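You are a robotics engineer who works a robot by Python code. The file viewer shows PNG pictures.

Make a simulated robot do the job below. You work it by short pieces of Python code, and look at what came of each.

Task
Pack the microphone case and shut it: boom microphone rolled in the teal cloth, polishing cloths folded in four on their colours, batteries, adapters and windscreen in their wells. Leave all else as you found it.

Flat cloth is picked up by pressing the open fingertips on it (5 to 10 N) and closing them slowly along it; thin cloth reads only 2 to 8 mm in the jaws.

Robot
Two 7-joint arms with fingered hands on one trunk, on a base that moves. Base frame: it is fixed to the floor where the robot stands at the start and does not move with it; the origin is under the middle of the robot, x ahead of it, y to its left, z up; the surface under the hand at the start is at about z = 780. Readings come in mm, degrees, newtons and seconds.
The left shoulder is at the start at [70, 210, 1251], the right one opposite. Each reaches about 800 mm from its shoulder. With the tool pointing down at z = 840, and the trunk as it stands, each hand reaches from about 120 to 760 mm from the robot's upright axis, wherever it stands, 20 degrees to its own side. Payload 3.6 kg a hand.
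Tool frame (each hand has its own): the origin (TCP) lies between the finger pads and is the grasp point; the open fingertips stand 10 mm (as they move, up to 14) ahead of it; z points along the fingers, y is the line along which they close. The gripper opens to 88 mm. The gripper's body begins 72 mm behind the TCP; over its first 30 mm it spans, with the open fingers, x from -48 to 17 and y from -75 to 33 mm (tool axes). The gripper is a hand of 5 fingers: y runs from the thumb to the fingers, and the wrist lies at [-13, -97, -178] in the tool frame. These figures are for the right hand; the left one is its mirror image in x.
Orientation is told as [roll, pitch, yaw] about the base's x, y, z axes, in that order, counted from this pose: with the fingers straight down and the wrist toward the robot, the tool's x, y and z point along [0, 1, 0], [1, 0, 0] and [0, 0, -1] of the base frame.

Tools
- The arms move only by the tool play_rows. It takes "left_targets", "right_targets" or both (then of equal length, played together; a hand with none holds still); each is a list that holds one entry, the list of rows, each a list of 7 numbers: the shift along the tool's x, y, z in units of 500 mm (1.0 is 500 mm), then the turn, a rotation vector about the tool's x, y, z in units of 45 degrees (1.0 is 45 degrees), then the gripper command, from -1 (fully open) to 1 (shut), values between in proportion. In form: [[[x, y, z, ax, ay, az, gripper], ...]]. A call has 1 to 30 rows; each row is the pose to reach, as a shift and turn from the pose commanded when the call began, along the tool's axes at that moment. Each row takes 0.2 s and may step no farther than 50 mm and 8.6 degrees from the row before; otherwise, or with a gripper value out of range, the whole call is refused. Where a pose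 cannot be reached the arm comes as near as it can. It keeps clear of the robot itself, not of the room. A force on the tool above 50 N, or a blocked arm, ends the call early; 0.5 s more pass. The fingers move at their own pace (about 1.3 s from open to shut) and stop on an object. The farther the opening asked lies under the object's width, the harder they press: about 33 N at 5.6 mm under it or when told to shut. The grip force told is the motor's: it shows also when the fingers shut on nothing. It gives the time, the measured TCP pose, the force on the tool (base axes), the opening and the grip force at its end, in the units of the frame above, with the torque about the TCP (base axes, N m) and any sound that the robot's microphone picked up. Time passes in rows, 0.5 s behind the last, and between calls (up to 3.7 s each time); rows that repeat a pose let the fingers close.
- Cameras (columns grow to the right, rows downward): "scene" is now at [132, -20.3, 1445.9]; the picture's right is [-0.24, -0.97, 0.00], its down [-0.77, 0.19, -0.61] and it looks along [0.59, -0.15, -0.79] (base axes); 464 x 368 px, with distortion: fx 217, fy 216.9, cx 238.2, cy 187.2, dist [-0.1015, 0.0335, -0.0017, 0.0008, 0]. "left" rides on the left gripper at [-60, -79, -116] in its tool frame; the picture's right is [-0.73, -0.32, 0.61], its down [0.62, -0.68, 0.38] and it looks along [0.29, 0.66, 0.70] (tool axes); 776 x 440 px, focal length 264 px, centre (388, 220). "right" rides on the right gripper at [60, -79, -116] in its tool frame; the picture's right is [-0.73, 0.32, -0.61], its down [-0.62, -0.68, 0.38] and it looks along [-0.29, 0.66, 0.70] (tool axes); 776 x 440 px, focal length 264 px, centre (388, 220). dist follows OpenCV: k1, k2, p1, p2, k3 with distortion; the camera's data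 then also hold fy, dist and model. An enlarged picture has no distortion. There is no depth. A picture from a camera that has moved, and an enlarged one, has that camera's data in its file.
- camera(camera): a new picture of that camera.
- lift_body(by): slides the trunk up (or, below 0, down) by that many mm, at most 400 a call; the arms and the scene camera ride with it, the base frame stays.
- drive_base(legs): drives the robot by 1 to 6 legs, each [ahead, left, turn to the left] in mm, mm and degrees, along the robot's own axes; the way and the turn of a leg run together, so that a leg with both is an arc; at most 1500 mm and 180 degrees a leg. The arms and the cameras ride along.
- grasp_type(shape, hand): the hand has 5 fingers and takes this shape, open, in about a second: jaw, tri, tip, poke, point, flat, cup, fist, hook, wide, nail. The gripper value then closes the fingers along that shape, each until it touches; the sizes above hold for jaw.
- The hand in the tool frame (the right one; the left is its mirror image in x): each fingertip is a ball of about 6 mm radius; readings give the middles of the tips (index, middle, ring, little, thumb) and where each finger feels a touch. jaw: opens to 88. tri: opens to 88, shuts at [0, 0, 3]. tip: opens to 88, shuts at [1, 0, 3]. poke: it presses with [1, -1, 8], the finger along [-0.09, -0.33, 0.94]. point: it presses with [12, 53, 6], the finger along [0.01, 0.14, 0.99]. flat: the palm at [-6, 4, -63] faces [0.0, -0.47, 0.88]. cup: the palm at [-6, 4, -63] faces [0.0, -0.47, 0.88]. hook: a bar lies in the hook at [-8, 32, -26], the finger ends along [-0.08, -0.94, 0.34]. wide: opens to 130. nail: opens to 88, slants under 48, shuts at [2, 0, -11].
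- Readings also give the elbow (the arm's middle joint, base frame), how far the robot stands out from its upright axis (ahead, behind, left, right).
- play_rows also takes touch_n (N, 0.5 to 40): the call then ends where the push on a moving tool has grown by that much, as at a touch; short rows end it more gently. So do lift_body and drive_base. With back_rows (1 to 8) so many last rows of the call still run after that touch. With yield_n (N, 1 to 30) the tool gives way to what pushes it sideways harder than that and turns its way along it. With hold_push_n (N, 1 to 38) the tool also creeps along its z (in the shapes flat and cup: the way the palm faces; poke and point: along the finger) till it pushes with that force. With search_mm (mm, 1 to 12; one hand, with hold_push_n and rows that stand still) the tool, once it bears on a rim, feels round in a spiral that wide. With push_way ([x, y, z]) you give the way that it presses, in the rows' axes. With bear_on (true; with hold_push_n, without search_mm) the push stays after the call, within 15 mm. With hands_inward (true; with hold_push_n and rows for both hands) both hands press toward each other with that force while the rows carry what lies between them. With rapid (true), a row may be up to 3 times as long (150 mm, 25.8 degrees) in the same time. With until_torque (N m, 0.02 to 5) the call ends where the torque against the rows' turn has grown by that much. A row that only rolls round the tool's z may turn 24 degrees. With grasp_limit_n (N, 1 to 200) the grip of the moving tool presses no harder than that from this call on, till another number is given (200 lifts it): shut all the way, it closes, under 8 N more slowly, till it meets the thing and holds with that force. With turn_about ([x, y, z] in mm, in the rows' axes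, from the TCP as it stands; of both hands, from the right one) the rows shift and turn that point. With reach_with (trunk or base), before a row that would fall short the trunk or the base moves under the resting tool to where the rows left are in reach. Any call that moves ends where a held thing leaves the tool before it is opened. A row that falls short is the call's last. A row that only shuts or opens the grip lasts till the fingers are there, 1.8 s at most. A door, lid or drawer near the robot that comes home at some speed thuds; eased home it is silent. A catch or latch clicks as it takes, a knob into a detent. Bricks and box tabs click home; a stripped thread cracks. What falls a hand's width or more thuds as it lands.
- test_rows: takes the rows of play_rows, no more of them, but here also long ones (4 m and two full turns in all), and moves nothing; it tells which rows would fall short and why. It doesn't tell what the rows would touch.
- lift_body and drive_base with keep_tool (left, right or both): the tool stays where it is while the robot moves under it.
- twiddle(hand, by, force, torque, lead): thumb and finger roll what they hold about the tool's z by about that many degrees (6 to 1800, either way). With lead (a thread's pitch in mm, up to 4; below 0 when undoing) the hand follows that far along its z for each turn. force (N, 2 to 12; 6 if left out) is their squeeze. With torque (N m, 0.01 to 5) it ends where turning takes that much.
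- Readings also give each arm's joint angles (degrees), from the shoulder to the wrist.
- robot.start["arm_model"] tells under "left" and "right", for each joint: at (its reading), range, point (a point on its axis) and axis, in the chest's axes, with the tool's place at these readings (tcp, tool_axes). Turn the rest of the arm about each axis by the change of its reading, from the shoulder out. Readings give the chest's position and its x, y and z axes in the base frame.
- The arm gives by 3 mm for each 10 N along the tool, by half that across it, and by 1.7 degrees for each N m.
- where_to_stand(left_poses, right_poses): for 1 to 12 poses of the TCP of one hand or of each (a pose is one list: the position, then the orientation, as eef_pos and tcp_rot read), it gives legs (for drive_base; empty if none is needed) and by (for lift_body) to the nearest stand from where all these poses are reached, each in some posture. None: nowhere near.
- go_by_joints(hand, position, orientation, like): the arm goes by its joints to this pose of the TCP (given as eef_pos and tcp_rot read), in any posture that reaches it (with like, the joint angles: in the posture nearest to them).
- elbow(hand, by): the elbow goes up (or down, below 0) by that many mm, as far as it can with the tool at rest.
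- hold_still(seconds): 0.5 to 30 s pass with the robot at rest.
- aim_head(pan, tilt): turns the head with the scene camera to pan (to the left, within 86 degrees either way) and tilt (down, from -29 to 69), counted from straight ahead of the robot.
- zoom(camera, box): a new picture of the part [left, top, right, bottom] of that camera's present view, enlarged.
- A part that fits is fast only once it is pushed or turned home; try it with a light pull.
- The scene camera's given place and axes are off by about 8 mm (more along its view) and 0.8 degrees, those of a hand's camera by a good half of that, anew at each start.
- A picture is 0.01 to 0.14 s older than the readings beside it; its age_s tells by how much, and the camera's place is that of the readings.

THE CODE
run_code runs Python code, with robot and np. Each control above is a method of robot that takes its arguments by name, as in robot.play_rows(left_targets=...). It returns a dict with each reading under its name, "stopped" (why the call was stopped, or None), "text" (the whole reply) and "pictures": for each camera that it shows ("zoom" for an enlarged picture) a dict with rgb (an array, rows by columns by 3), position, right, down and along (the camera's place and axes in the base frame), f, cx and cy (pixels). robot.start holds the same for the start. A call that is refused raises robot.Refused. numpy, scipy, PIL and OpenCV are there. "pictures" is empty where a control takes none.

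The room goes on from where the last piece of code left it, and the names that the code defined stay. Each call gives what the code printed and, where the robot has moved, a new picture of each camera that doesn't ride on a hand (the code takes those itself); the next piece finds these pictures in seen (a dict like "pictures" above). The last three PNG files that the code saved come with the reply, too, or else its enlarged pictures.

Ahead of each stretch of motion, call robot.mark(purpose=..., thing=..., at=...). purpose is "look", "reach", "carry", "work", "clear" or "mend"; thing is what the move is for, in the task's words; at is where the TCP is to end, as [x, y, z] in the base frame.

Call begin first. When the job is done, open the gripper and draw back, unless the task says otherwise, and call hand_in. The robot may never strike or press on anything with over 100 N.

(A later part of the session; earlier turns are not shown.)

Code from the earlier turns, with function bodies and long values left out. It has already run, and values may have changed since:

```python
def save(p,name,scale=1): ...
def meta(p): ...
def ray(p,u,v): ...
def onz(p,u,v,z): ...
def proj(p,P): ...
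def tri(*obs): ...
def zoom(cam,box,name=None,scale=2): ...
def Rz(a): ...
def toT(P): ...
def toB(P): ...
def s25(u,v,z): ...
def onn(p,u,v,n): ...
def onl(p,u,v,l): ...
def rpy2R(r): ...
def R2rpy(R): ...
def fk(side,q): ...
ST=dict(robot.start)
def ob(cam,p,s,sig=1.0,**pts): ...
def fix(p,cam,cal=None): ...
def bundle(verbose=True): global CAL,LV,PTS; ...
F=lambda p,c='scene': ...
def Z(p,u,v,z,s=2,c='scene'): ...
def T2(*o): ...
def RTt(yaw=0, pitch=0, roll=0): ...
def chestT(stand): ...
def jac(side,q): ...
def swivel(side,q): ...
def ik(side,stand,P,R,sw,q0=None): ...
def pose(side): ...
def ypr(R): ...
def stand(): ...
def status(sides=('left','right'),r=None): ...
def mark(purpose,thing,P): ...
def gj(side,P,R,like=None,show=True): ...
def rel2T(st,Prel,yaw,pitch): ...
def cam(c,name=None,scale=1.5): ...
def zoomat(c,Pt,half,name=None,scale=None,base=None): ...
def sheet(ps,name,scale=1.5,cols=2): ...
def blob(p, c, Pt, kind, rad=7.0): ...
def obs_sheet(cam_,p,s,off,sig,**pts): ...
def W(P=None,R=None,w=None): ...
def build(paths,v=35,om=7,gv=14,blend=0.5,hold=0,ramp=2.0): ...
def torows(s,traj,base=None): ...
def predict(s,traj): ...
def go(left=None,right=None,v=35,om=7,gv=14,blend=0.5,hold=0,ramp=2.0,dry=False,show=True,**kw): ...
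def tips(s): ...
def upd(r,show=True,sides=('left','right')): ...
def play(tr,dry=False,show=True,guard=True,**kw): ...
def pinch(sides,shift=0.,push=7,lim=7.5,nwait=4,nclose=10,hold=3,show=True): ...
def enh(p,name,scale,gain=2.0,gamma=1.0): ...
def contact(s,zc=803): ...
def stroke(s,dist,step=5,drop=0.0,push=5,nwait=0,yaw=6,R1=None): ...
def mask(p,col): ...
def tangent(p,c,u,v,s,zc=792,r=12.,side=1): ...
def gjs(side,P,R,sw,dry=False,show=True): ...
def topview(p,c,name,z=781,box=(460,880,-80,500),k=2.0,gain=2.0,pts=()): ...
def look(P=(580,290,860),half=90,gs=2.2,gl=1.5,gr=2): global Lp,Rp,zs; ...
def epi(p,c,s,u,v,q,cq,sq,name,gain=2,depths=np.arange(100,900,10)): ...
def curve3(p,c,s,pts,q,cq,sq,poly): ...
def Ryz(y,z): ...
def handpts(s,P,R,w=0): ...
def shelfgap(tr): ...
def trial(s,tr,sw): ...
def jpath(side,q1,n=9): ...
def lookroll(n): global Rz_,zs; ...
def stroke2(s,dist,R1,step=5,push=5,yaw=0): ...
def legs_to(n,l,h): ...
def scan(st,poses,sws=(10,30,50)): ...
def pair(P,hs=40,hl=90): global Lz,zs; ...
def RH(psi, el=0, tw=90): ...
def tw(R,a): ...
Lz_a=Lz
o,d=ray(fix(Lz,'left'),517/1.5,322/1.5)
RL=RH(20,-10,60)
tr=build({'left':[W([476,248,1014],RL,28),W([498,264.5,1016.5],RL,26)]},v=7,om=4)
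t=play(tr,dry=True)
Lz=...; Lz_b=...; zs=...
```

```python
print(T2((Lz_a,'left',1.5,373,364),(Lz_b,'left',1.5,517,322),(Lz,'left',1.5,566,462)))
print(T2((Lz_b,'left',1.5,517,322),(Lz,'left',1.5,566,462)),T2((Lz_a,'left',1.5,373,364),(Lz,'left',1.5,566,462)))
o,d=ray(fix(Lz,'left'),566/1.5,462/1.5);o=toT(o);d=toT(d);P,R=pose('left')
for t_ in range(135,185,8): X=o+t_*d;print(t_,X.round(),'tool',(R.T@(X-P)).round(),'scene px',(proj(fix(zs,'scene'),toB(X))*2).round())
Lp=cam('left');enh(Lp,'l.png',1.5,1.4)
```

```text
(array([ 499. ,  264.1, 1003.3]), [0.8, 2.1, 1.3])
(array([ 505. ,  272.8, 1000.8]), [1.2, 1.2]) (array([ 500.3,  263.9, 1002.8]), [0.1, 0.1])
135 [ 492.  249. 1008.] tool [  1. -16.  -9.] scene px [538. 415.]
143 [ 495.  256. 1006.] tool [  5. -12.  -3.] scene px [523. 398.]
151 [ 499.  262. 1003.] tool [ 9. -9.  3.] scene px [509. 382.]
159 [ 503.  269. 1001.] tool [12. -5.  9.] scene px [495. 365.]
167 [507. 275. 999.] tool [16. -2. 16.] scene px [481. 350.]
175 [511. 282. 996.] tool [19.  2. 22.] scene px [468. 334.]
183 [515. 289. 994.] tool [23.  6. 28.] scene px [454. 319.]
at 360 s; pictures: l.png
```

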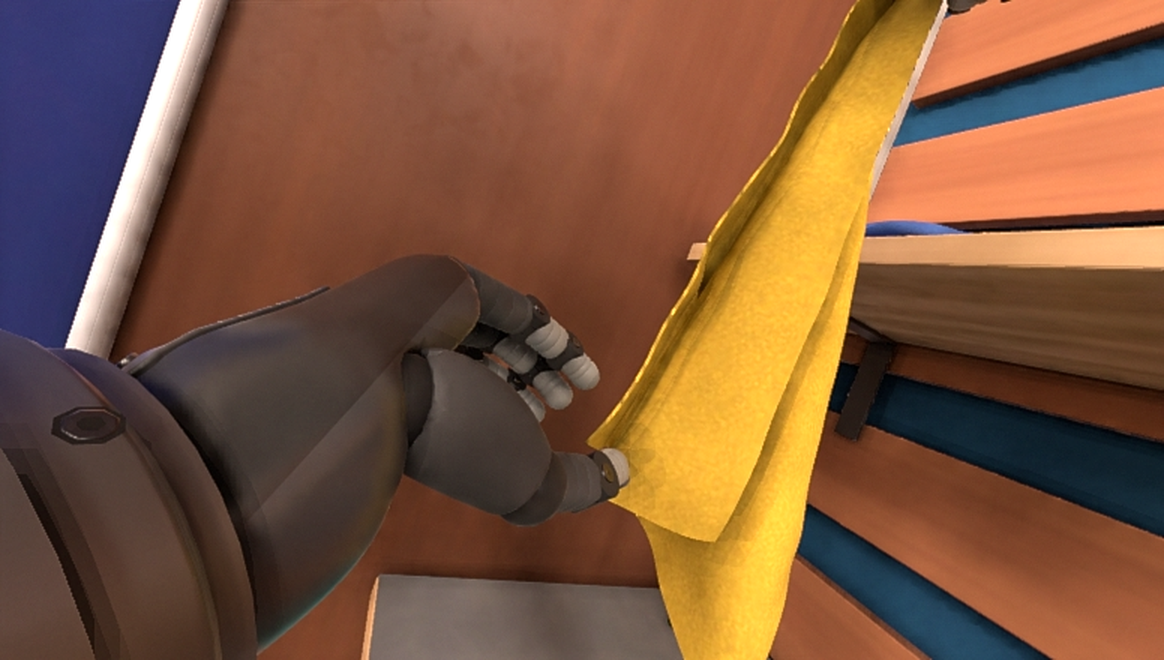

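```python
go(left=[W([511,272,1013.5],RL,26)],v=7)
Lz_c=Lz;Lz=zoomat('left',pose('left')[0],100);enh(Lz,'a.png',1.5,1.4)
```

```text
t=361.0 L P [ 511.2  271.6 1013.3] ypr [104.3  29.2 -78.5] w 26.2 gf 0.1 F [-0.2 -0.5  0.4] elb [  81.  205. 1021.] sw 13 q [3, 10, -50, 95, -92, -67, 154]
at 361 s; pictures: scene, a.png
```

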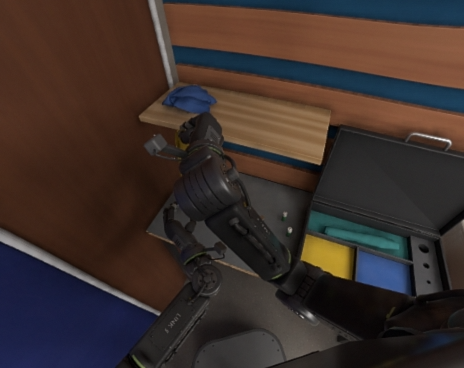

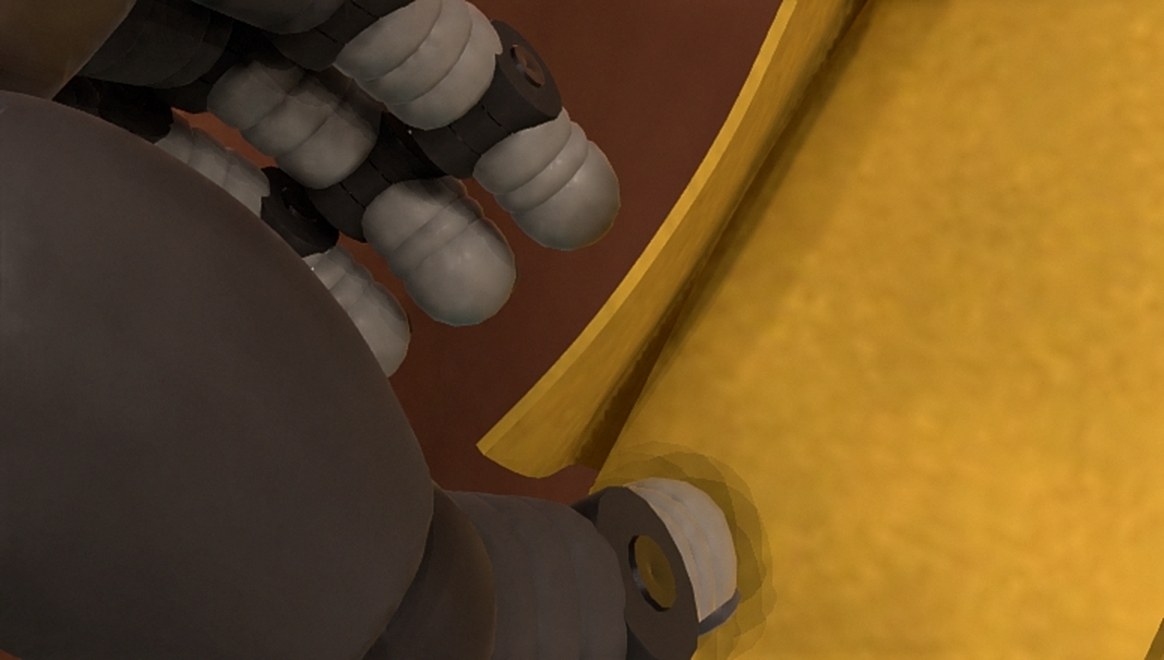

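```python
print(T2((Lz_c,'left',1.5,563,463),(Lz,'left',1.5,477,446)))
print(T2((Lz_b,'left',1.5,515,321),(Lz,'left',1.5,477,446)),T2((Lz_a,'left',1.5,371,361),(Lz,'left',1.5,477,446)))
o,d=ray(fix(Lz,'left'),477/1.5,446/1.5);o=toT(o);d=toT(d);P,R=pose('left')
for t_ in range(130,175,8): X=o+t_*d;print(t_,X.round(),'tool',(R.T@(X-P)).round())
print(ST['left_fingertips'])
z6=zoom('left',[340,240,470,314]);enh(z6,'a.png',1.5,1.5)
```

```text
(array([509.5, 280. , 996.8]), [0.0, 0.0])
(array([ 505.9,  274. , 1000.4]), [1.3, 1.3]) (array([ 501.9,  265.3, 1002.5]), [0.2, 0.2])
130 [ 496.  254. 1006.] tool [  3. -15. -18.]
138 [ 500.  261. 1004.] tool [  7. -11. -13.]
146 [ 503.  268. 1001.] tool [11. -7. -7.]
154 [507. 274. 999.] tool [15. -4. -1.]
162 [510. 281. 996.] tool [19.  0.  5.]
170 [514. 288. 994.] tool [23.  4. 11.]
[[-4.9, 19.3, 2.6], [8.8, 19.3, 3.5], [23.1, 19.6, 0.0], [35.8, 20.9, -10.6], [0.5, -19.7, 3.0]]
at 361 s; pictures: a.png
```

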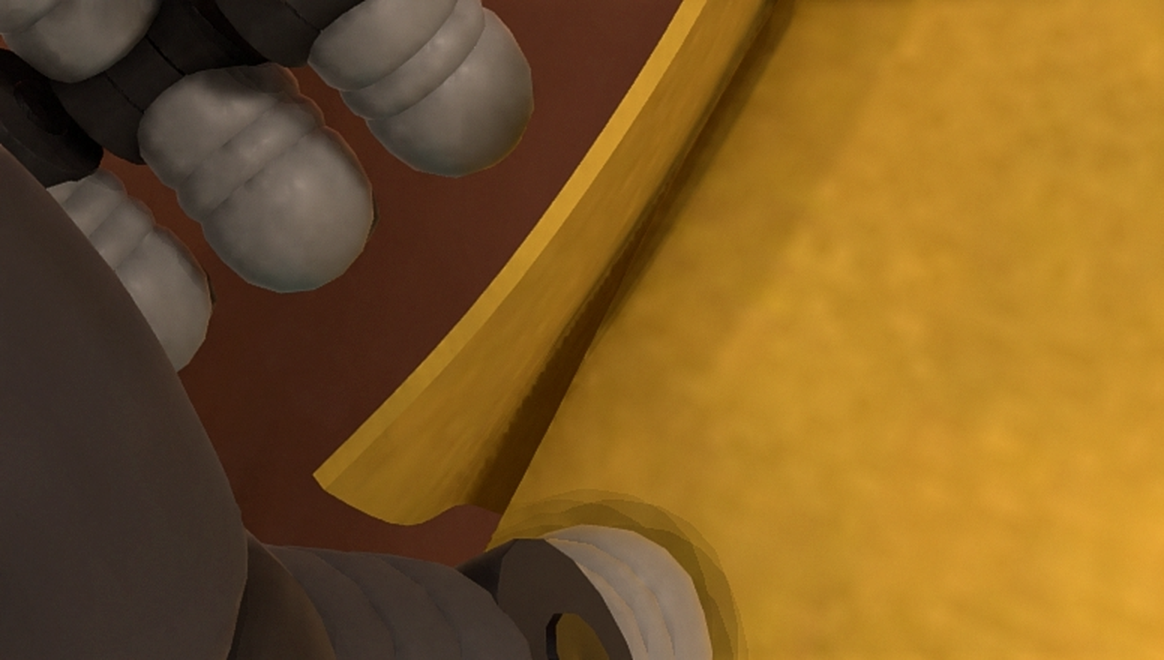

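```python
mark('look','yellow polishing cloth',pose('left')[0])
upd(robot.aim_head(pan=14,tilt=52),show=False)
zs=zoomat('scene',np.array([510,273,1003.]),40);enh(zs,'s.png',2,1.8);print(toT(zs['position']))
Lz=zoomat('left',pose('left')[0],100);enh(Lz,'a.png',1.5,1.4)
```

```text
[ 228.6   41.9 1519.8]
at 363 s; pictures: scene, s.png, a.png
```

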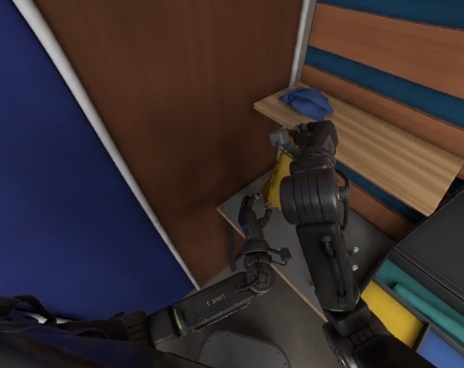

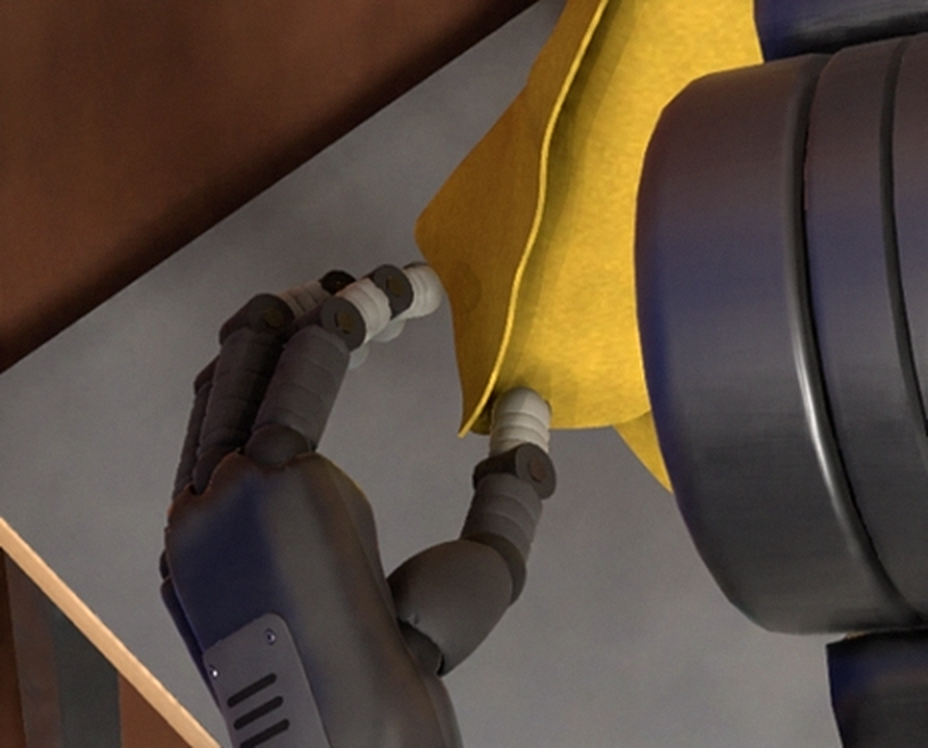

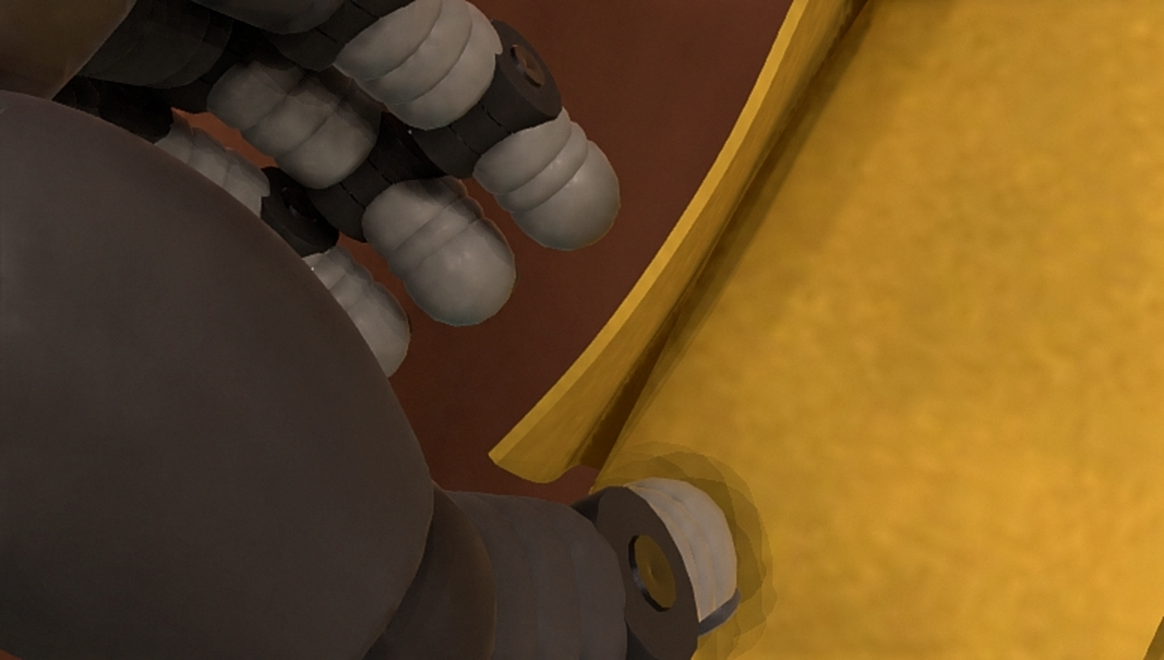

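```python
P,R=pose('left')
X,e=T2((zs,'scene',2,460,435),(Lz,'left',1.5,490,455));print(X.round(1),e,(R.T@(X-P)).round(1))
c=curve3(Lz,'left',1.5,[(495,455),(560,385),(620,310),(690,205)],zs,'scene',2,[(460,435),(490,385),(507,340),(520,280),(540,210),(546,150)]);print((c[:,:3]-P)@R)
for uv,uv2 in (((521,417),(682,533)),((415,290),(570,200))): X,e=T2((zs,'scene',2,*uv),(Lz,'left',1.5,*uv2));print('tip',(R.T@(X-P)).round(1),e)
```

```text
[ 498.7  260.2 1003.2] [2.0, 2.0] [  7.8 -11.9 -13.6]
[[  8.2 -10.7  -8.9]
 [  0.2  -8.2  -7.5]
 [ -7.4  -4.9  -6.2]
 [-17.4   0.2  -5.2]]
tip [  0.7 -20.9  -1.3] [2.9, 2.9]
tip [ 0.6 18.7  4.5] [2.7, 2.7]
at 363 s; pictures: none, as the robot has not moved
```

```python
mark('reach','yellow polishing cloth',P)
P1=P+R@np.array([-3,-2,2.])
play({'left':[((P+P1)/2,R,20),(P1,R,10),(P1,R,0),(P1,R,0),(P1,R,0)]},grasp_limit_n=10,show=False)
mark('carry','yellow polishing cloth',[465,215,1040])
go(left=[W(P1+[-35,-12,18],RH(15,-12,50))],v=10,om=4)
zs=zoomat('scene',np.array([500,273,1030.]),45);enh(zs,'s.png',2,1.8)
Lz=zoomat('left',pose('left')[0],130);enh(Lz,'a.png',1.5,1.4)
```

```text
t=366.9 L P [ 479.6  257.1 1032.8] ypr [ 94.9  38.7 -74.5] w 0.0 gf 10.2 F [ 0.2 -0.5  0.2] elb [  34.  232. 1023.] sw 18 q [-1, 19, -52, 106, -93, -62, 146]
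at 367 s; pictures: scene, s.png, a.png
```

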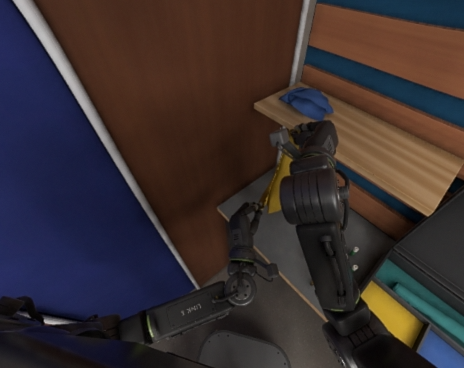

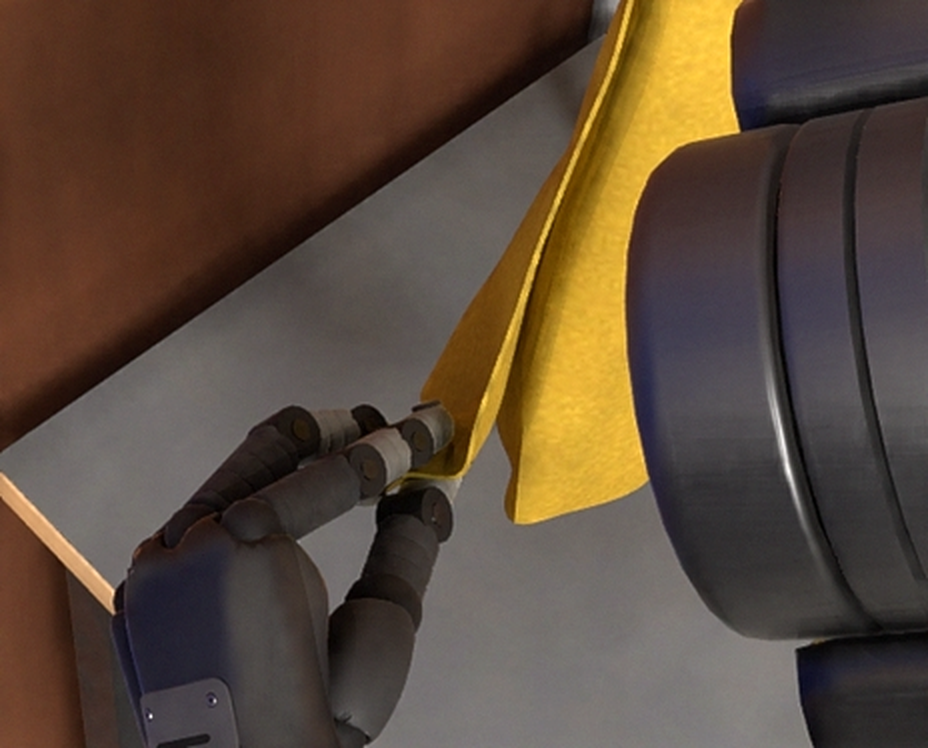

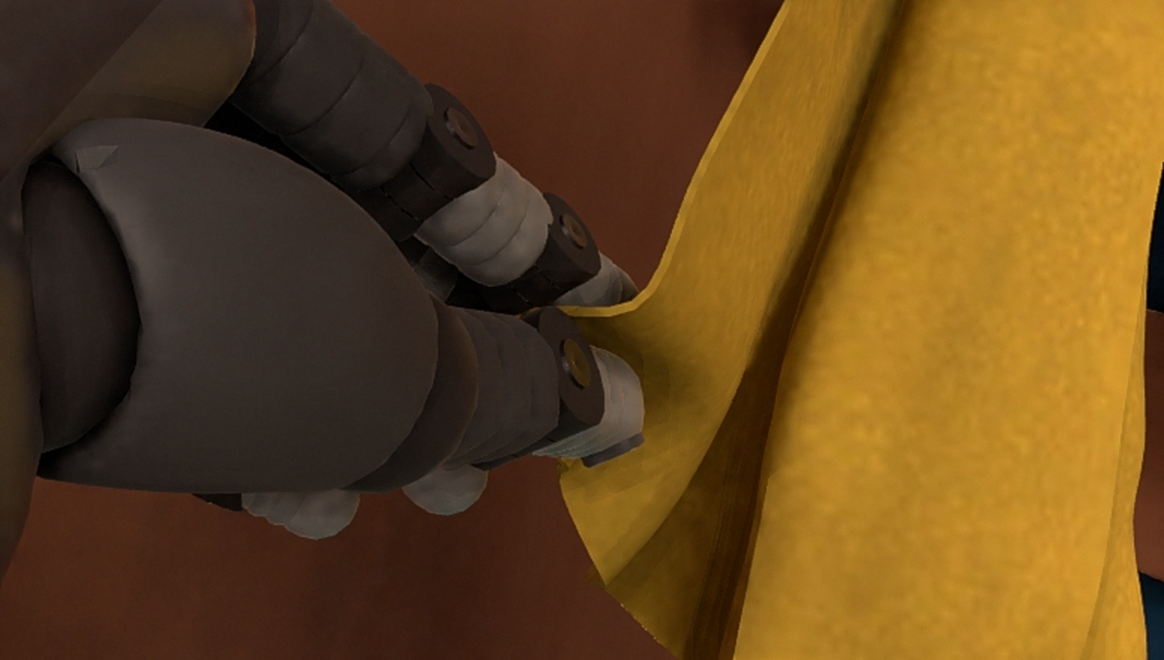

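```python
tr=build({'right':[W([578,235,1190],tw(RTt(64,58,0),40)),W([585,205,1130],tw(RTt(60,55,0),15)),W([588,190,1078],RTt(58,52,0))],
          'left':[W([460,285,1035],RH(10,-20,35)),W([440,318,1055],RH(8,-30,15)),W([428,336,1078],RH(5,-35,0))]},v=16,om=6,ramp=3,hold=2)
t=play(tr,dry=True);shelfgap(tr)
print([round(np.linalg.norm(a[0]-b[0])) for a,b in zip(tr['left'],tr['right'])]);print(predict('left',tr['left'])[::3].round())
```

```text
18 rows; reach ok
  right elbow l range -278.0 -70.0 end elb [ 484. -278. 1089.] sw 52.0 maxerr 0.0 q [ 16.  40. -49. 122. -37. -35.  73.]
  left elbow l range 237.0 404.0 end elb [ -52.  404. 1171.] sw 80.0 maxerr 0.0 q [  7.  64. -46. 127. -69. -26. 117.]
  right shelf gap 14 max l 244
  left shelf gap 193 max l 391
[219, 216, 212, 208, 204, 202, 198, 194, 193, 194, 198, 200, 205, 210, 215, 217, 217, 217]
[[  31.  237. 1026.   19.    0.   -1.   20.  -52.  107.  -92.  -62.  145.]
 [  12.  265. 1037.   27.    0.   -1.   26.  -51.  111.  -89.  -57.  140.]
 [ -10.  302. 1058.   40.    0.   -1.   35.  -49.  116.  -85.  -50.  133.]
 [ -32.  349. 1097.   58.    0.    1.   47.  -48.  122.  -76.  -41.  123.]
 [ -46.  389. 1146.   74.    0.    5.   58.  -46.  126.  -70.  -32.  118.]
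 [ -52.  404. 1171.   80.    0.    7.   64.  -46.  127.  -69.  -26.  117.]]
at 367 s; pictures: scene
```

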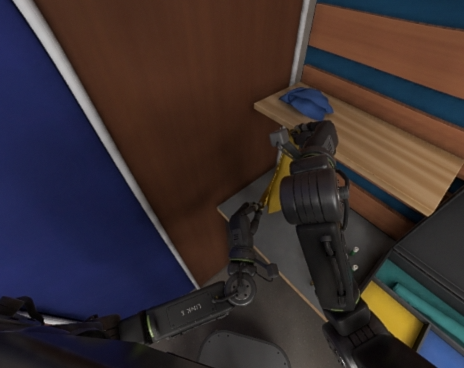

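```python
tr=build({'right':[W([568,235,1190],tw(RTt(62,58,0),40)),W([572,205,1130],tw(RTt(58,55,0),15)),W([580,182,1075],RTt(56,52,0))],
          'left':[W([460,285,1035],RH(10,-20,35)),W([440,315,1055],RH(10,-30,15)),W([425,332,1075],RH(10,-35,0))]},v=16,om=6,ramp=3,hold=2)
t=play(tr,dry=True);shelfgap(tr)
if 'short' not in t['text']:
    play(tr)
    zs=zoomat('scene',np.array([505,260,950.]),85);enh(zs,'s.png',2,1.8)
    Lp=cam('left');enh(Lp,'l.png',1.5,1.4);Rp=cam('right');enh(Rp,'r.png',1.5,1.4)
```

```text
18 rows; reach ok
  right elbow l range -283.0 -70.0 end elb [ 480. -283. 1088.] sw 52.0 maxerr 0.0 q [ 15.  40. -50. 124. -40. -39.  75.]
  left elbow l range 237.0 397.0 end elb [ -51.  397. 1160.] sw 77.0 maxerr 0.0 q [  6.  61. -47. 129. -64. -33. 108.]
  right shelf gap 25 max l 244
  left shelf gap 193 max l 383
  extra {'left_mean force': [0.23, -0.03, 0.0], 'right_mean force': [-0.23, 0.24, -0.06]}
 t=371.8 R P [ 581.8  182.2 1075.9] ypr [56.  52.   0.1] w 0.0 gf 4.3 F [-0.7  0.2 -0.6] elb [ 484. -282. 1089.] sw 52 q [16, 41, -51, 124, -41, -39, 76]
 t=371.8 L P [ 425.4  333.8 1076.1] ypr [ 9.3 55.   0.8] w 0.0 gf 10.5 F [ 0.5  0.3 -0.8] elb [ -50.  395. 1162.] sw 77 q [6, 61, -47, 129, -64, -33, 108]
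at 373 s; pictures: scene, s.png, l.png, r.png
```

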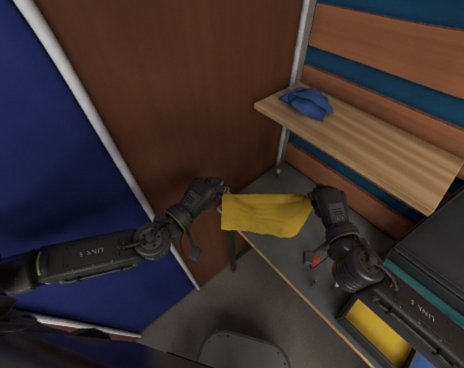

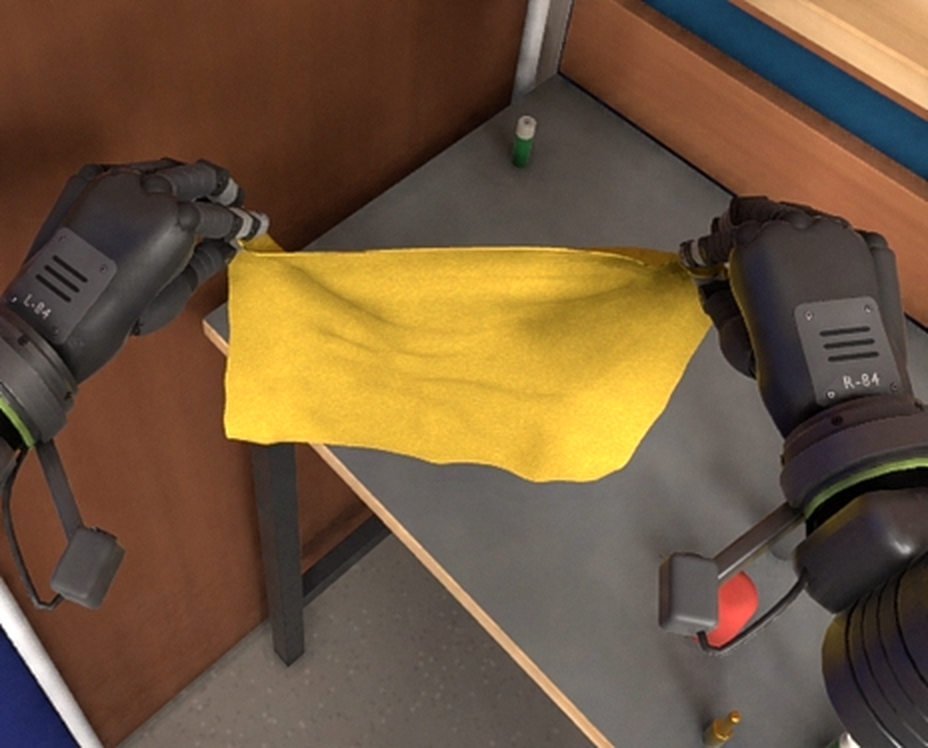

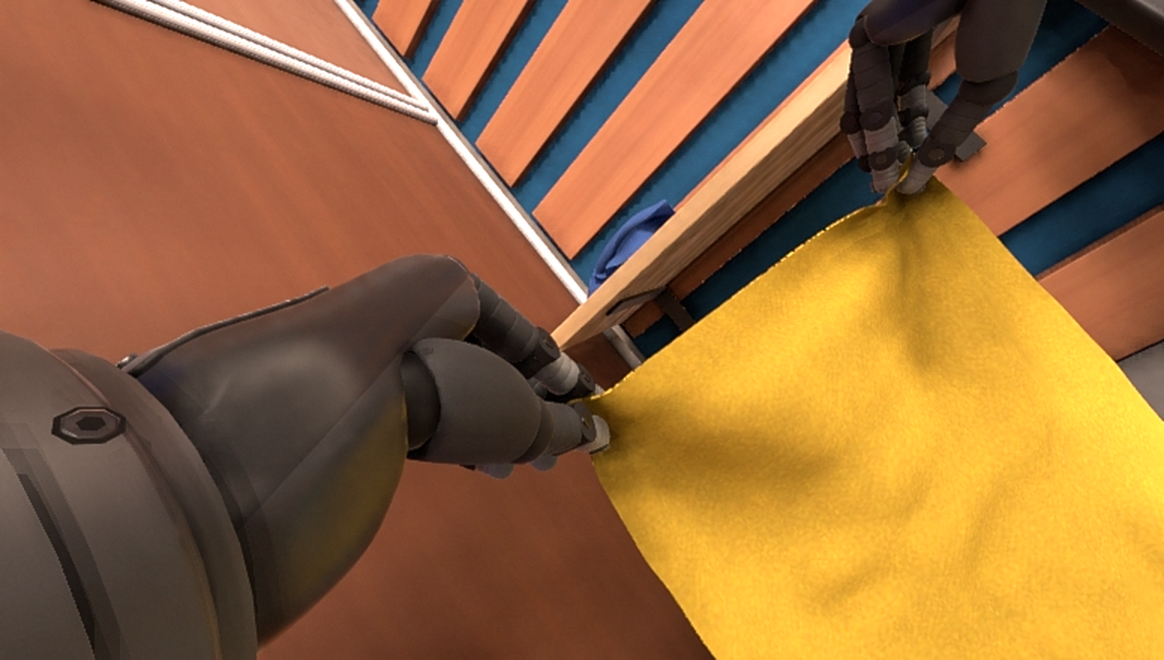

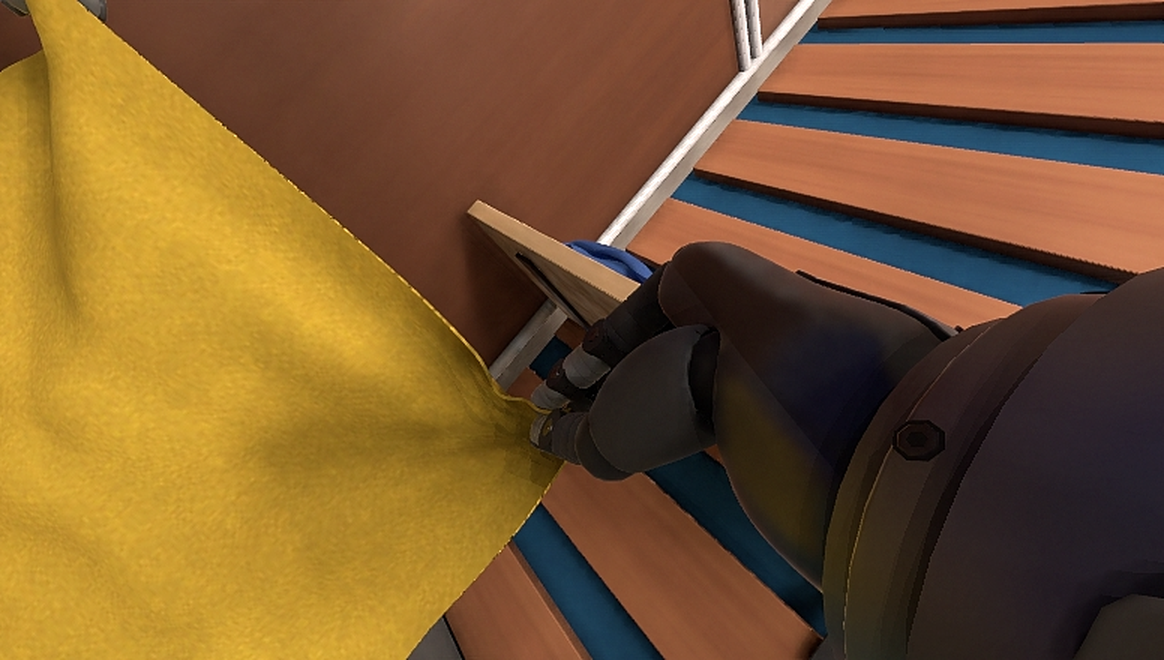

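```python
def onplane(p,c,s,u,v,A,B):
    o,d=ray(fix(p,c),u/s,v/s);o=toT(o);d=toT(d);nrm=np.cross(B-A,[0,0,1.]);return o+d*((A-o)@nrm)/(d@nrm)
A=pose('left')[0]+pose('left')[1][:,2]*8;B=pose('right')[0]+pose('right')[1][:,2]*8;print(A.round(),B.round(),np.linalg.norm(A-B))
for uv in [(227,437),(420,458),(540,480),(622,470),(230,265),(470,248),(712,322)]: print(uv,onplane(zs,'scene',2,*uv,A,B).round())
for uv in [(1164,420),(1000,238),(940,180),(705,655),(592,455),(760,275)]: print('L',uv,onplane(Lp,'left',1.5,*uv,A,B).round())
for uv in [(408,655),(565,462),(0,72),(300,190)]: print('R',uv,onplane(Rp,'right',1.5,*uv,A,B).round())
```

```text
[ 432.  335. 1072.] [ 585.  187. 1071.] 212.82709805345425
(227, 437) [409. 357. 844.]
(420, 458) [499. 271. 827.]
(540, 480) [557. 215. 803.]
(622, 470) [592. 181. 823.]
(230, 265) [ 420.  346. 1032.]
(470, 248) [ 506.  263. 1054.]
(712, 322) [601. 172. 998.]
L (1164, 420) [596. 177. 888.]
L (1000, 238) [ 606.  168. 1004.]
L (940, 180) [ 606.  168. 1049.]
L (705, 655) [414. 352. 985.]
L (592, 455) [ 422.  345. 1059.]
L (760, 275) [ 504.  266. 1072.]
R (408, 655) [595. 178. 962.]
R (565, 462) [ 596.  178. 1055.]
R (0, 72) [ 427.  340. 1041.]
R (300, 190) [ 493.  276. 1073.]
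at 373 s; pictures: none, as the robot has not moved
```

```python
def PZ(p,R,d=8): return W(np.array(p,float)-d*R[:,2],R)
NL,NR=473,688
def lat(l,z,pt,yl=28,yr=60,nl=None,nr=None): return PZ([nl or NL,l,z],RTt(yl,pt,0)),PZ([nr or NR,l,z],RTt(yr,pt,0))
a0=(PZ([455,262,1058],RTt(18,55,0)),PZ([650,176,1058],RTt(58,54,0)))
seq=[a0,lat(185,1045,55)]
tr=build({'left':[s[0] for s in seq],'right':[s[1] for s in seq]},v=14,om=5,ramp=3)
t=play(tr,dry=True);shelfgap(tr);print([round(np.linalg.norm(a[0]+8*a[1][:,2]-b[0]-8*b[1][:,2])) for a,b in zip(tr['left'],tr['right'])])
seq2=seq+[lat(222,1010,52),lat(322,902,42),lat(290,893,40),lat(255,865,35),lat(225,825,30),lat(212,795,25)]
tr2=build({'left':[s[0] for s in seq2],'right':[s[1] for s in seq2]},v=20,om=5,ramp=1)
t=play(tr2,dry=True);shelfgap(tr2);print(predict('left',tr2['left'])[::3].round());print(predict('right',tr2['right'])[::3].round())
```

```text
15 rows; reach ok
  left elbow l range 254.0 396.0 end elb [  36.  254. 1030.] sw 18.0 maxerr 0.0 q [  3.  22. -64. 123. -73. -62.  75.]
  right elbow l range -292.0 -272.0 end elb [ 485. -272. 1087.] sw 53.0 maxerr 0.0 q [ 16.  38. -38. 103. -53. -12.  92.]
  left shelf gap 165 max l 382
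  right shelf gap 0 max l 214
[212, 211, 210, 210, 210, 211, 212, 212, 210, 209, 210, 211, 213, 214, 215]
27 rows; reach ok
  left elbow l range 250.0 392.0 end elb [  64.  250. 1027.] sw 27.0 maxerr 0.0 q [  6.  18. -63.  88. -51. -50.  87.]
  right elbow l range -292.0 -101.0 end elb [ 495. -155. 1079.] sw 61.0 maxerr 0.0 q [ 32.  21. -61.  54. -48.  -6.  94.]
  left shelf gap 167 max l 375
  right shelf gap 0 max l 348
[[ -46.  392. 1150.   74.    0.    6.   59.  -48.  130.  -62.  -35.  103.]
 [ -14.  354. 1094.   53.    0.    6.   46.  -56.  131.  -60.  -47.   87.]
 [  19.  291. 1046.   28.    0.    4.   30.  -62.  127.  -67.  -58.   78.]
 [  30.  268. 1035.   23.    0.    3.   25.  -62.  122.  -70.  -60.   79.]
 [  21.  291. 1046.   32.    0.    4.   30.  -59.  116.  -66.  -56.   85.]
 [  18.  308. 1055.   42.    0.    6.   33.  -57.  110.  -62.  -51.   91.]
 [  23.  314. 1057.   47.    0.    7.   33.  -57.  103.  -60.  -47.   95.]
 [  35.  286. 1042.   36.    0.    6.   27.  -60.  100.  -57.  -50.   89.]
 [  53.  260. 1030.   29.    0.    6.   21.  -62.   92.  -55.  -50.   88.]]
[[ 485. -284. 1093.   54.    0.   16.   41.  -50.  123.  -41.  -38.   77.]
 [ 489. -292. 1099.   57.    0.   16.   43.  -45.  115.  -45.  -26.   85.]
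 [ 488. -281. 1093.   55.    0.   16.   41.  -41.  107.  -50.  -17.   90.]
 [ 487. -250. 1081.   51.    0.   19.   35.  -41.   98.  -53.  -12.   91.]
 [ 485. -203. 1071.   46.    0.   23.   27.  -44.   86.  -54.  -11.   90.]
 [ 471. -148. 1063.   38.    0.   26.   16.  -43.   71.  -59.   -7.   90.]
 [ 449. -101. 1061.   25.    0.   27.    6.  -34.   57.  -68.    0.   88.]
 [ 487. -152. 1073.   50.    0.   30.   19.  -53.   64.  -54.   -8.   93.]
 [ 489. -163. 1074.   55.    0.   29.   21.  -56.   60.  -52.   -6.   94.]]
at 373 s; pictures: scene
```

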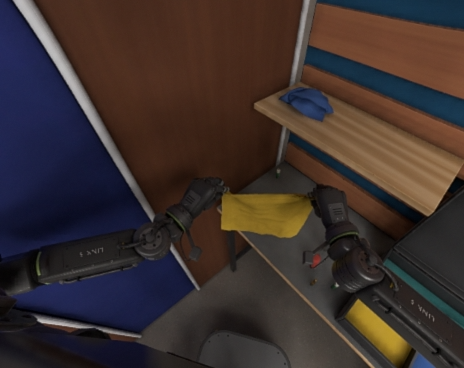

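```python
HB=np.array([[x,y,z] for x in(-48,-15,18) for y,z in((33,-102),(35,-72),(47,-45),(42,-20),(18,8),(-75,-102),(-57,-50),(-20,8))],float)
def hull(s,P,R):
    m=np.array([-1,1,1.]) if s=='left' else np.ones(3)
    return [(P+R@(p*m),0) for p in HB]+[(P+R@(np.array(p)*m),r) for p,r in(((-13,-60,-125),45),((-13,-97,-178),58),((60,-85,-122),26))]
def boxgap(tr,lo,hi):
    return {s:round(min(np.linalg.norm(np.maximum(0,np.maximum(np.array(lo)-X,X-np.array(hi))))-r for P,R,w in tr[s] for X,r in hull(s,P,R))) for s in tr}
SH=([656,-28,1137],[880,490,1160]);ITEMS=([505,-25,780],[715,110,838])
def lat(l,z,pt,yl=28,yr=60,nl=None,nr=None,pl=None): return PZ([nl or NL,l,z],RTt(yl,min(pt,52) if pl is None else pl,0)),PZ([nr or NR,l,z],RTt(yr,pt,0))
a0=(PZ([450,280,1050],RTt(18,54,0)),PZ([632,170,1050],RTt(58,64,0)))
seq=[a0,lat(185,1038,66)]
tr=build({'left':[s[0] for s in seq],'right':[s[1] for s in seq]},v=14,om=5,ramp=3)
print(boxgap(tr,*SH));print([round(np.linalg.norm(a[0]+8*a[1][:,2]-b[0]-8*b[1][:,2])) for a,b in zip(tr['left'],tr['right'])])
seq2=seq+[lat(222,1008,58),lat(322,902,40),lat(290,893,38),lat(255,865,33),lat(225,825,27),lat(212,795,22)]
tr2=build({'left':[s[0] for s in seq2],'right':[s[1] for s in seq2]},v=20,om=5,ramp=1)
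t=play(tr2,dry=True);print(boxgap(tr2,*SH),boxgap(tr2,*ITEMS));print(predict('right',tr2['right'])[::3].round())
```

```text
{'left': 178, 'right': 16}
[213, 212, 212, 211, 212, 212, 210, 207, 206, 206, 207, 209, 212, 214, 215]
27 rows; reach ok
  left elbow l range 255.0 392.0 end elb [  69.  255. 1028.] sw 29.0 maxerr 0.0 q [  8.  19. -63.  89. -45. -51.  83.]
  right elbow l range -292.0 -81.0 end elb [ 413. -111. 1041.] sw 6.0 maxerr 0.0 q [  19.    1.   -9.   55. -130.   22.  127.]
{'left': 180, 'right': 16} {'left': 87, 'right': 13}
[[ 478. -287. 1088.   52.    0.   14.   41.  -49.  122.  -45.  -36.   80.]
 [ 429. -285. 1059.   44.    0.    3.   33.  -33.  109.  -95.  -17.  123.]
 [ 467. -276. 1076.   53.    0.   12.   37.  -40.  100. -106.  -21.  141.]
 [ 479. -247. 1075.   51.    0.   18.   33.  -42.   92. -106.  -17.  143.]
 [ 449. -190. 1049.   34.    0.   17.   20.  -33.   83.  -99.   -4.  125.]
 [ 418. -119. 1041.   13.    0.   19.    4.  -21.   70. -109.    8.  119.]
 [ 419.  -81. 1053.    7.    0.   23.   -2.  -18.   59. -116.   10.  120.]
 [ 403. -104. 1039.    4.    0.   18.   -1.  -11.   64. -126.   18.  126.]
 [ 406. -115. 1038.    6.    0.   17.    1.  -10.   60. -129.   21.  127.]]
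at 373 s; pictures: scene
```

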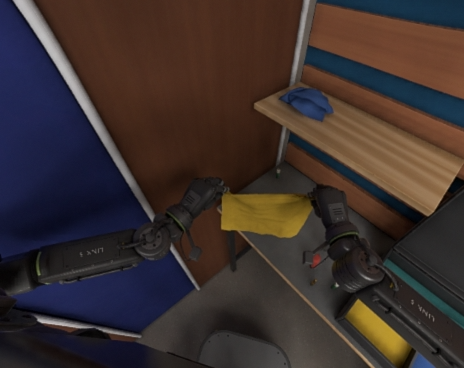

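```python
a0=(PZ([447,290,1042],RTt(18,54,0)),PZ([615,168,1042],RTt(58,57,0)))
seq=[a0,lat(185,1033,58)]
tr=build({'left':[s[0] for s in seq],'right':[s[1] for s in seq]},v=14,om=5,ramp=3)
seq2=seq+[lat(222,1005,54),lat(322,902,40),lat(290,893,38),lat(255,865,33),lat(225,825,27),lat(212,795,22)]
tr2=build({'left':[s[0] for s in seq2],'right':[s[1] for s in seq2]},v=20,om=5,ramp=1)
g=boxgap(tr2,*SH);print(g,predict('right',tr2['right'])[-1].round());print([round(np.linalg.norm(a[0]+8*a[1][:,2]-b[0]-8*b[1][:,2])) for a,b in zip(tr['left'],tr['right'])])
if g['right']>=14:
    mark('work','yellow polishing cloth folded in four',tr2['right'][-1][0])
    seq=seq2[:3];tr=build({'left':[s[0] for s in seq],'right':[s[1] for s in seq]},v=[14,14,11],om=5,ramp=3)
    play(tr)
    zs=zoomat('scene',np.array([585,210,850.]),75);enh(zs,'s.png',2,1.8)
    Lp=cam('left');enh(Lp,'l.png',1.5,1.4);Rp=cam('right');enh(Rp,'r.png',1.5,1.4)
```

```text
{'left': 181, 'right': 13} [ 517. -151. 1098.   73.    0.   38.   23.  -75.   55.  -37.  -10.   95.]
[212, 212, 210, 209, 208, 206, 203, 201, 201, 202, 204, 207, 211, 214, 215]
at 373 s; pictures: none, as the robot has not moved
```

```python
mark('work','yellow polishing cloth folded in four',tr2['right'][-1][0])
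seq=seq2[:3];tr=build({'left':[s[0] for s in seq],'right':[s[1] for s in seq]},v=[14,14,11],om=5,ramp=3)
play(tr)
zs=zoomat('scene',np.array([585,210,850.]),75);enh(zs,'s.png',2,1.8)
Lp=cam('left');enh(Lp,'l.png',1.5,1.4);Rp=cam('right');enh(Rp,'r.png',1.5,1.4)
```

```text
t=377.6 L P [ 466.9  216.6 1009.8] ypr [28.2 51.9 -0.1] w 0.0 gf 9.6 F [ 1.4  0.7 -0.2] elb [  25.  275. 1041.] sw 26 q [3, 27, -61, 119, -69, -59, 82]
 t=377.6 R P [ 684.3  215.  1008.1] ypr [60.3 54.  -0.5] w 0.0 gf 4.2 F [-0.8 -0.4  0.9] elb [ 477. -233. 1071.] sw 47 q [18, 30, -40, 92, -73, -10, 107]
at 378 s; pictures: scene, s.png, l.png, r.png
```

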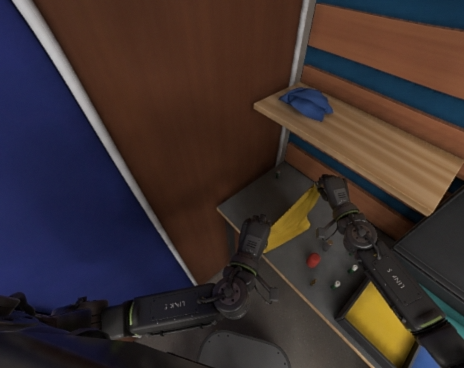

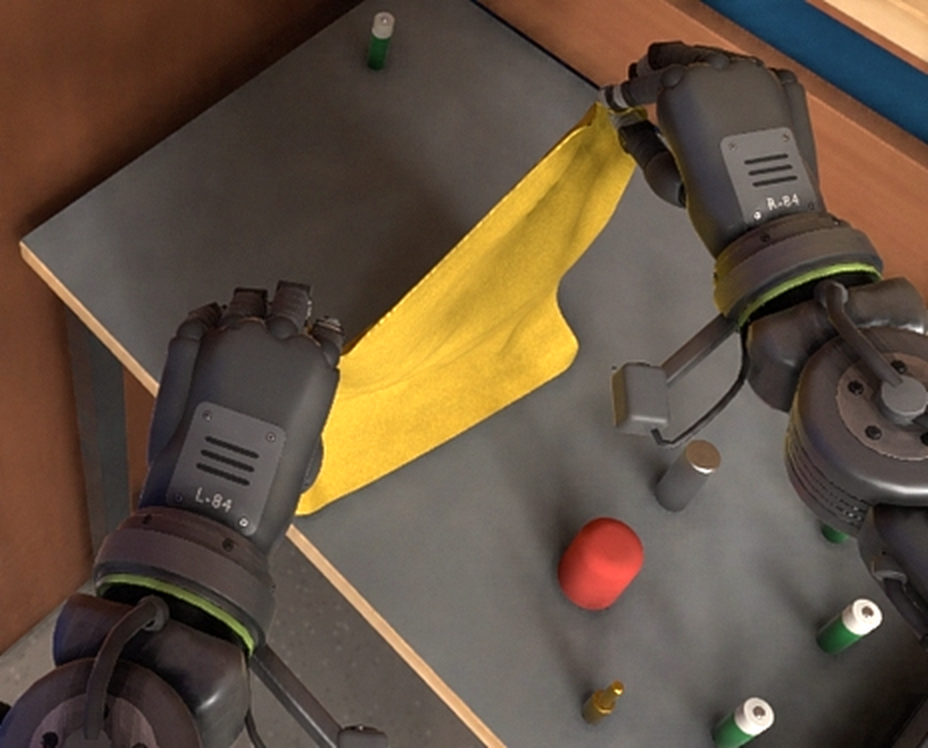

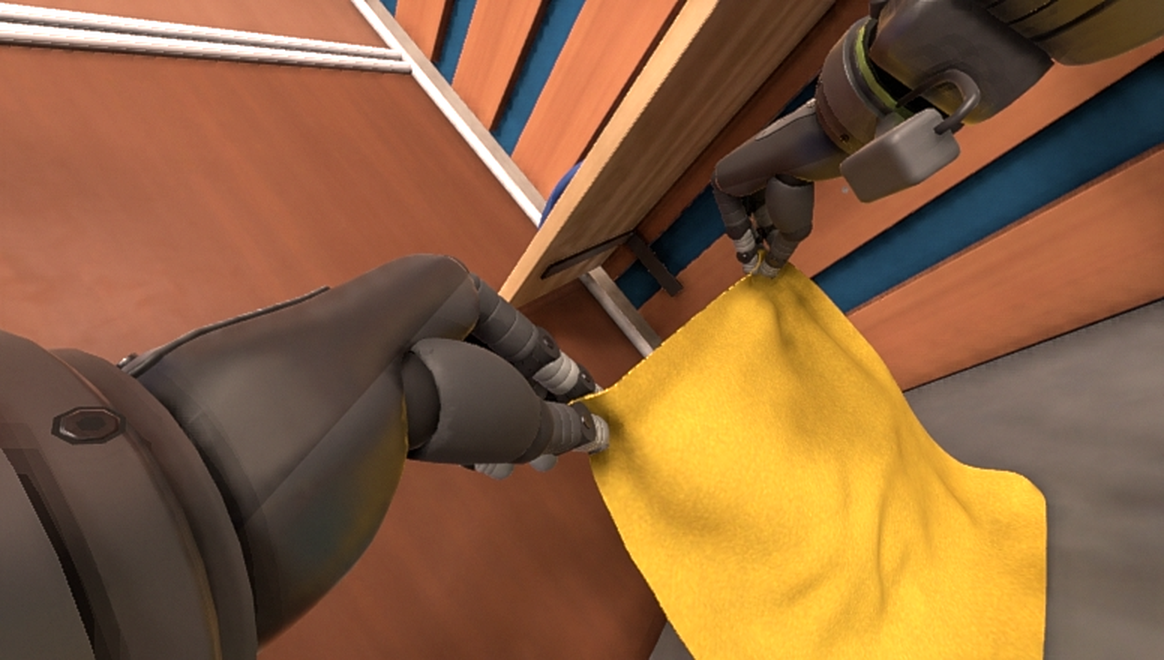

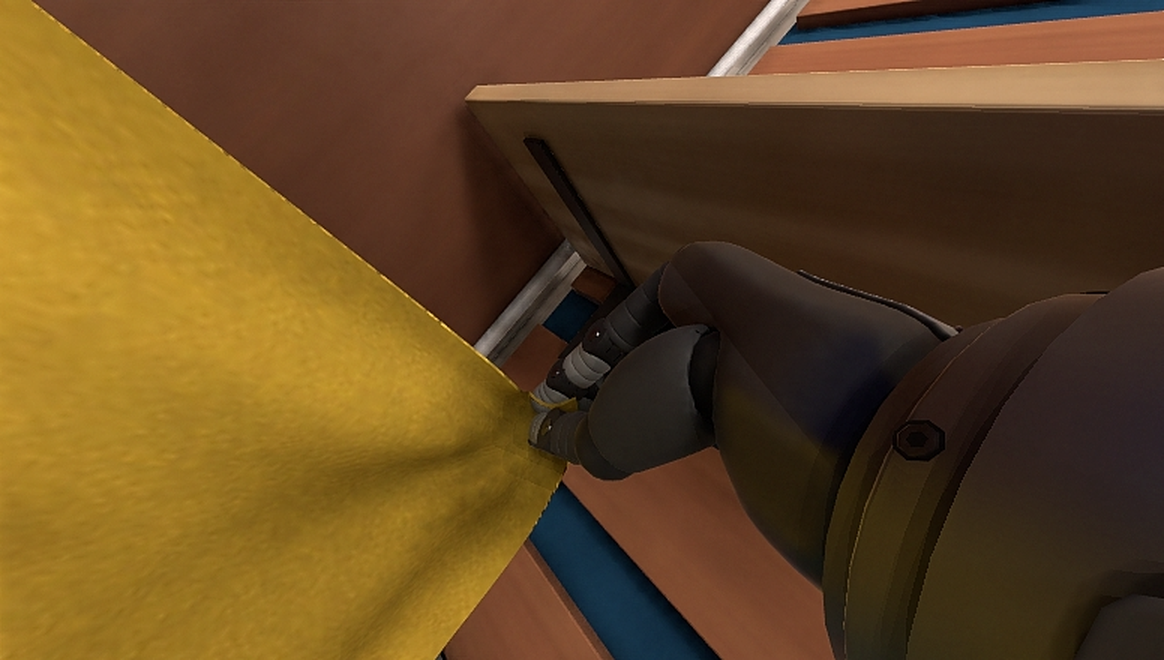

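```python
for uv in [(300,515),(420,455),(545,383),(578,350),(558,300)]: print(uv,Z(zs,*uv,784).round())
a=zoomat('scene',np.array([580,205,790.]),42);enh(a,'a.png',2,1.8)
b=zoom('left',[560,260,776,383]);enh(b,'b.png',1.5,1.4)
```

```text
(300, 515) [479. 217. 784.]
(420, 455) [559. 197. 784.]
(545, 383) [652. 178. 784.]
(578, 350) [686. 179. 784.]
(558, 300) [705. 210. 784.]
at 378 s; pictures: a.png, b.png
```

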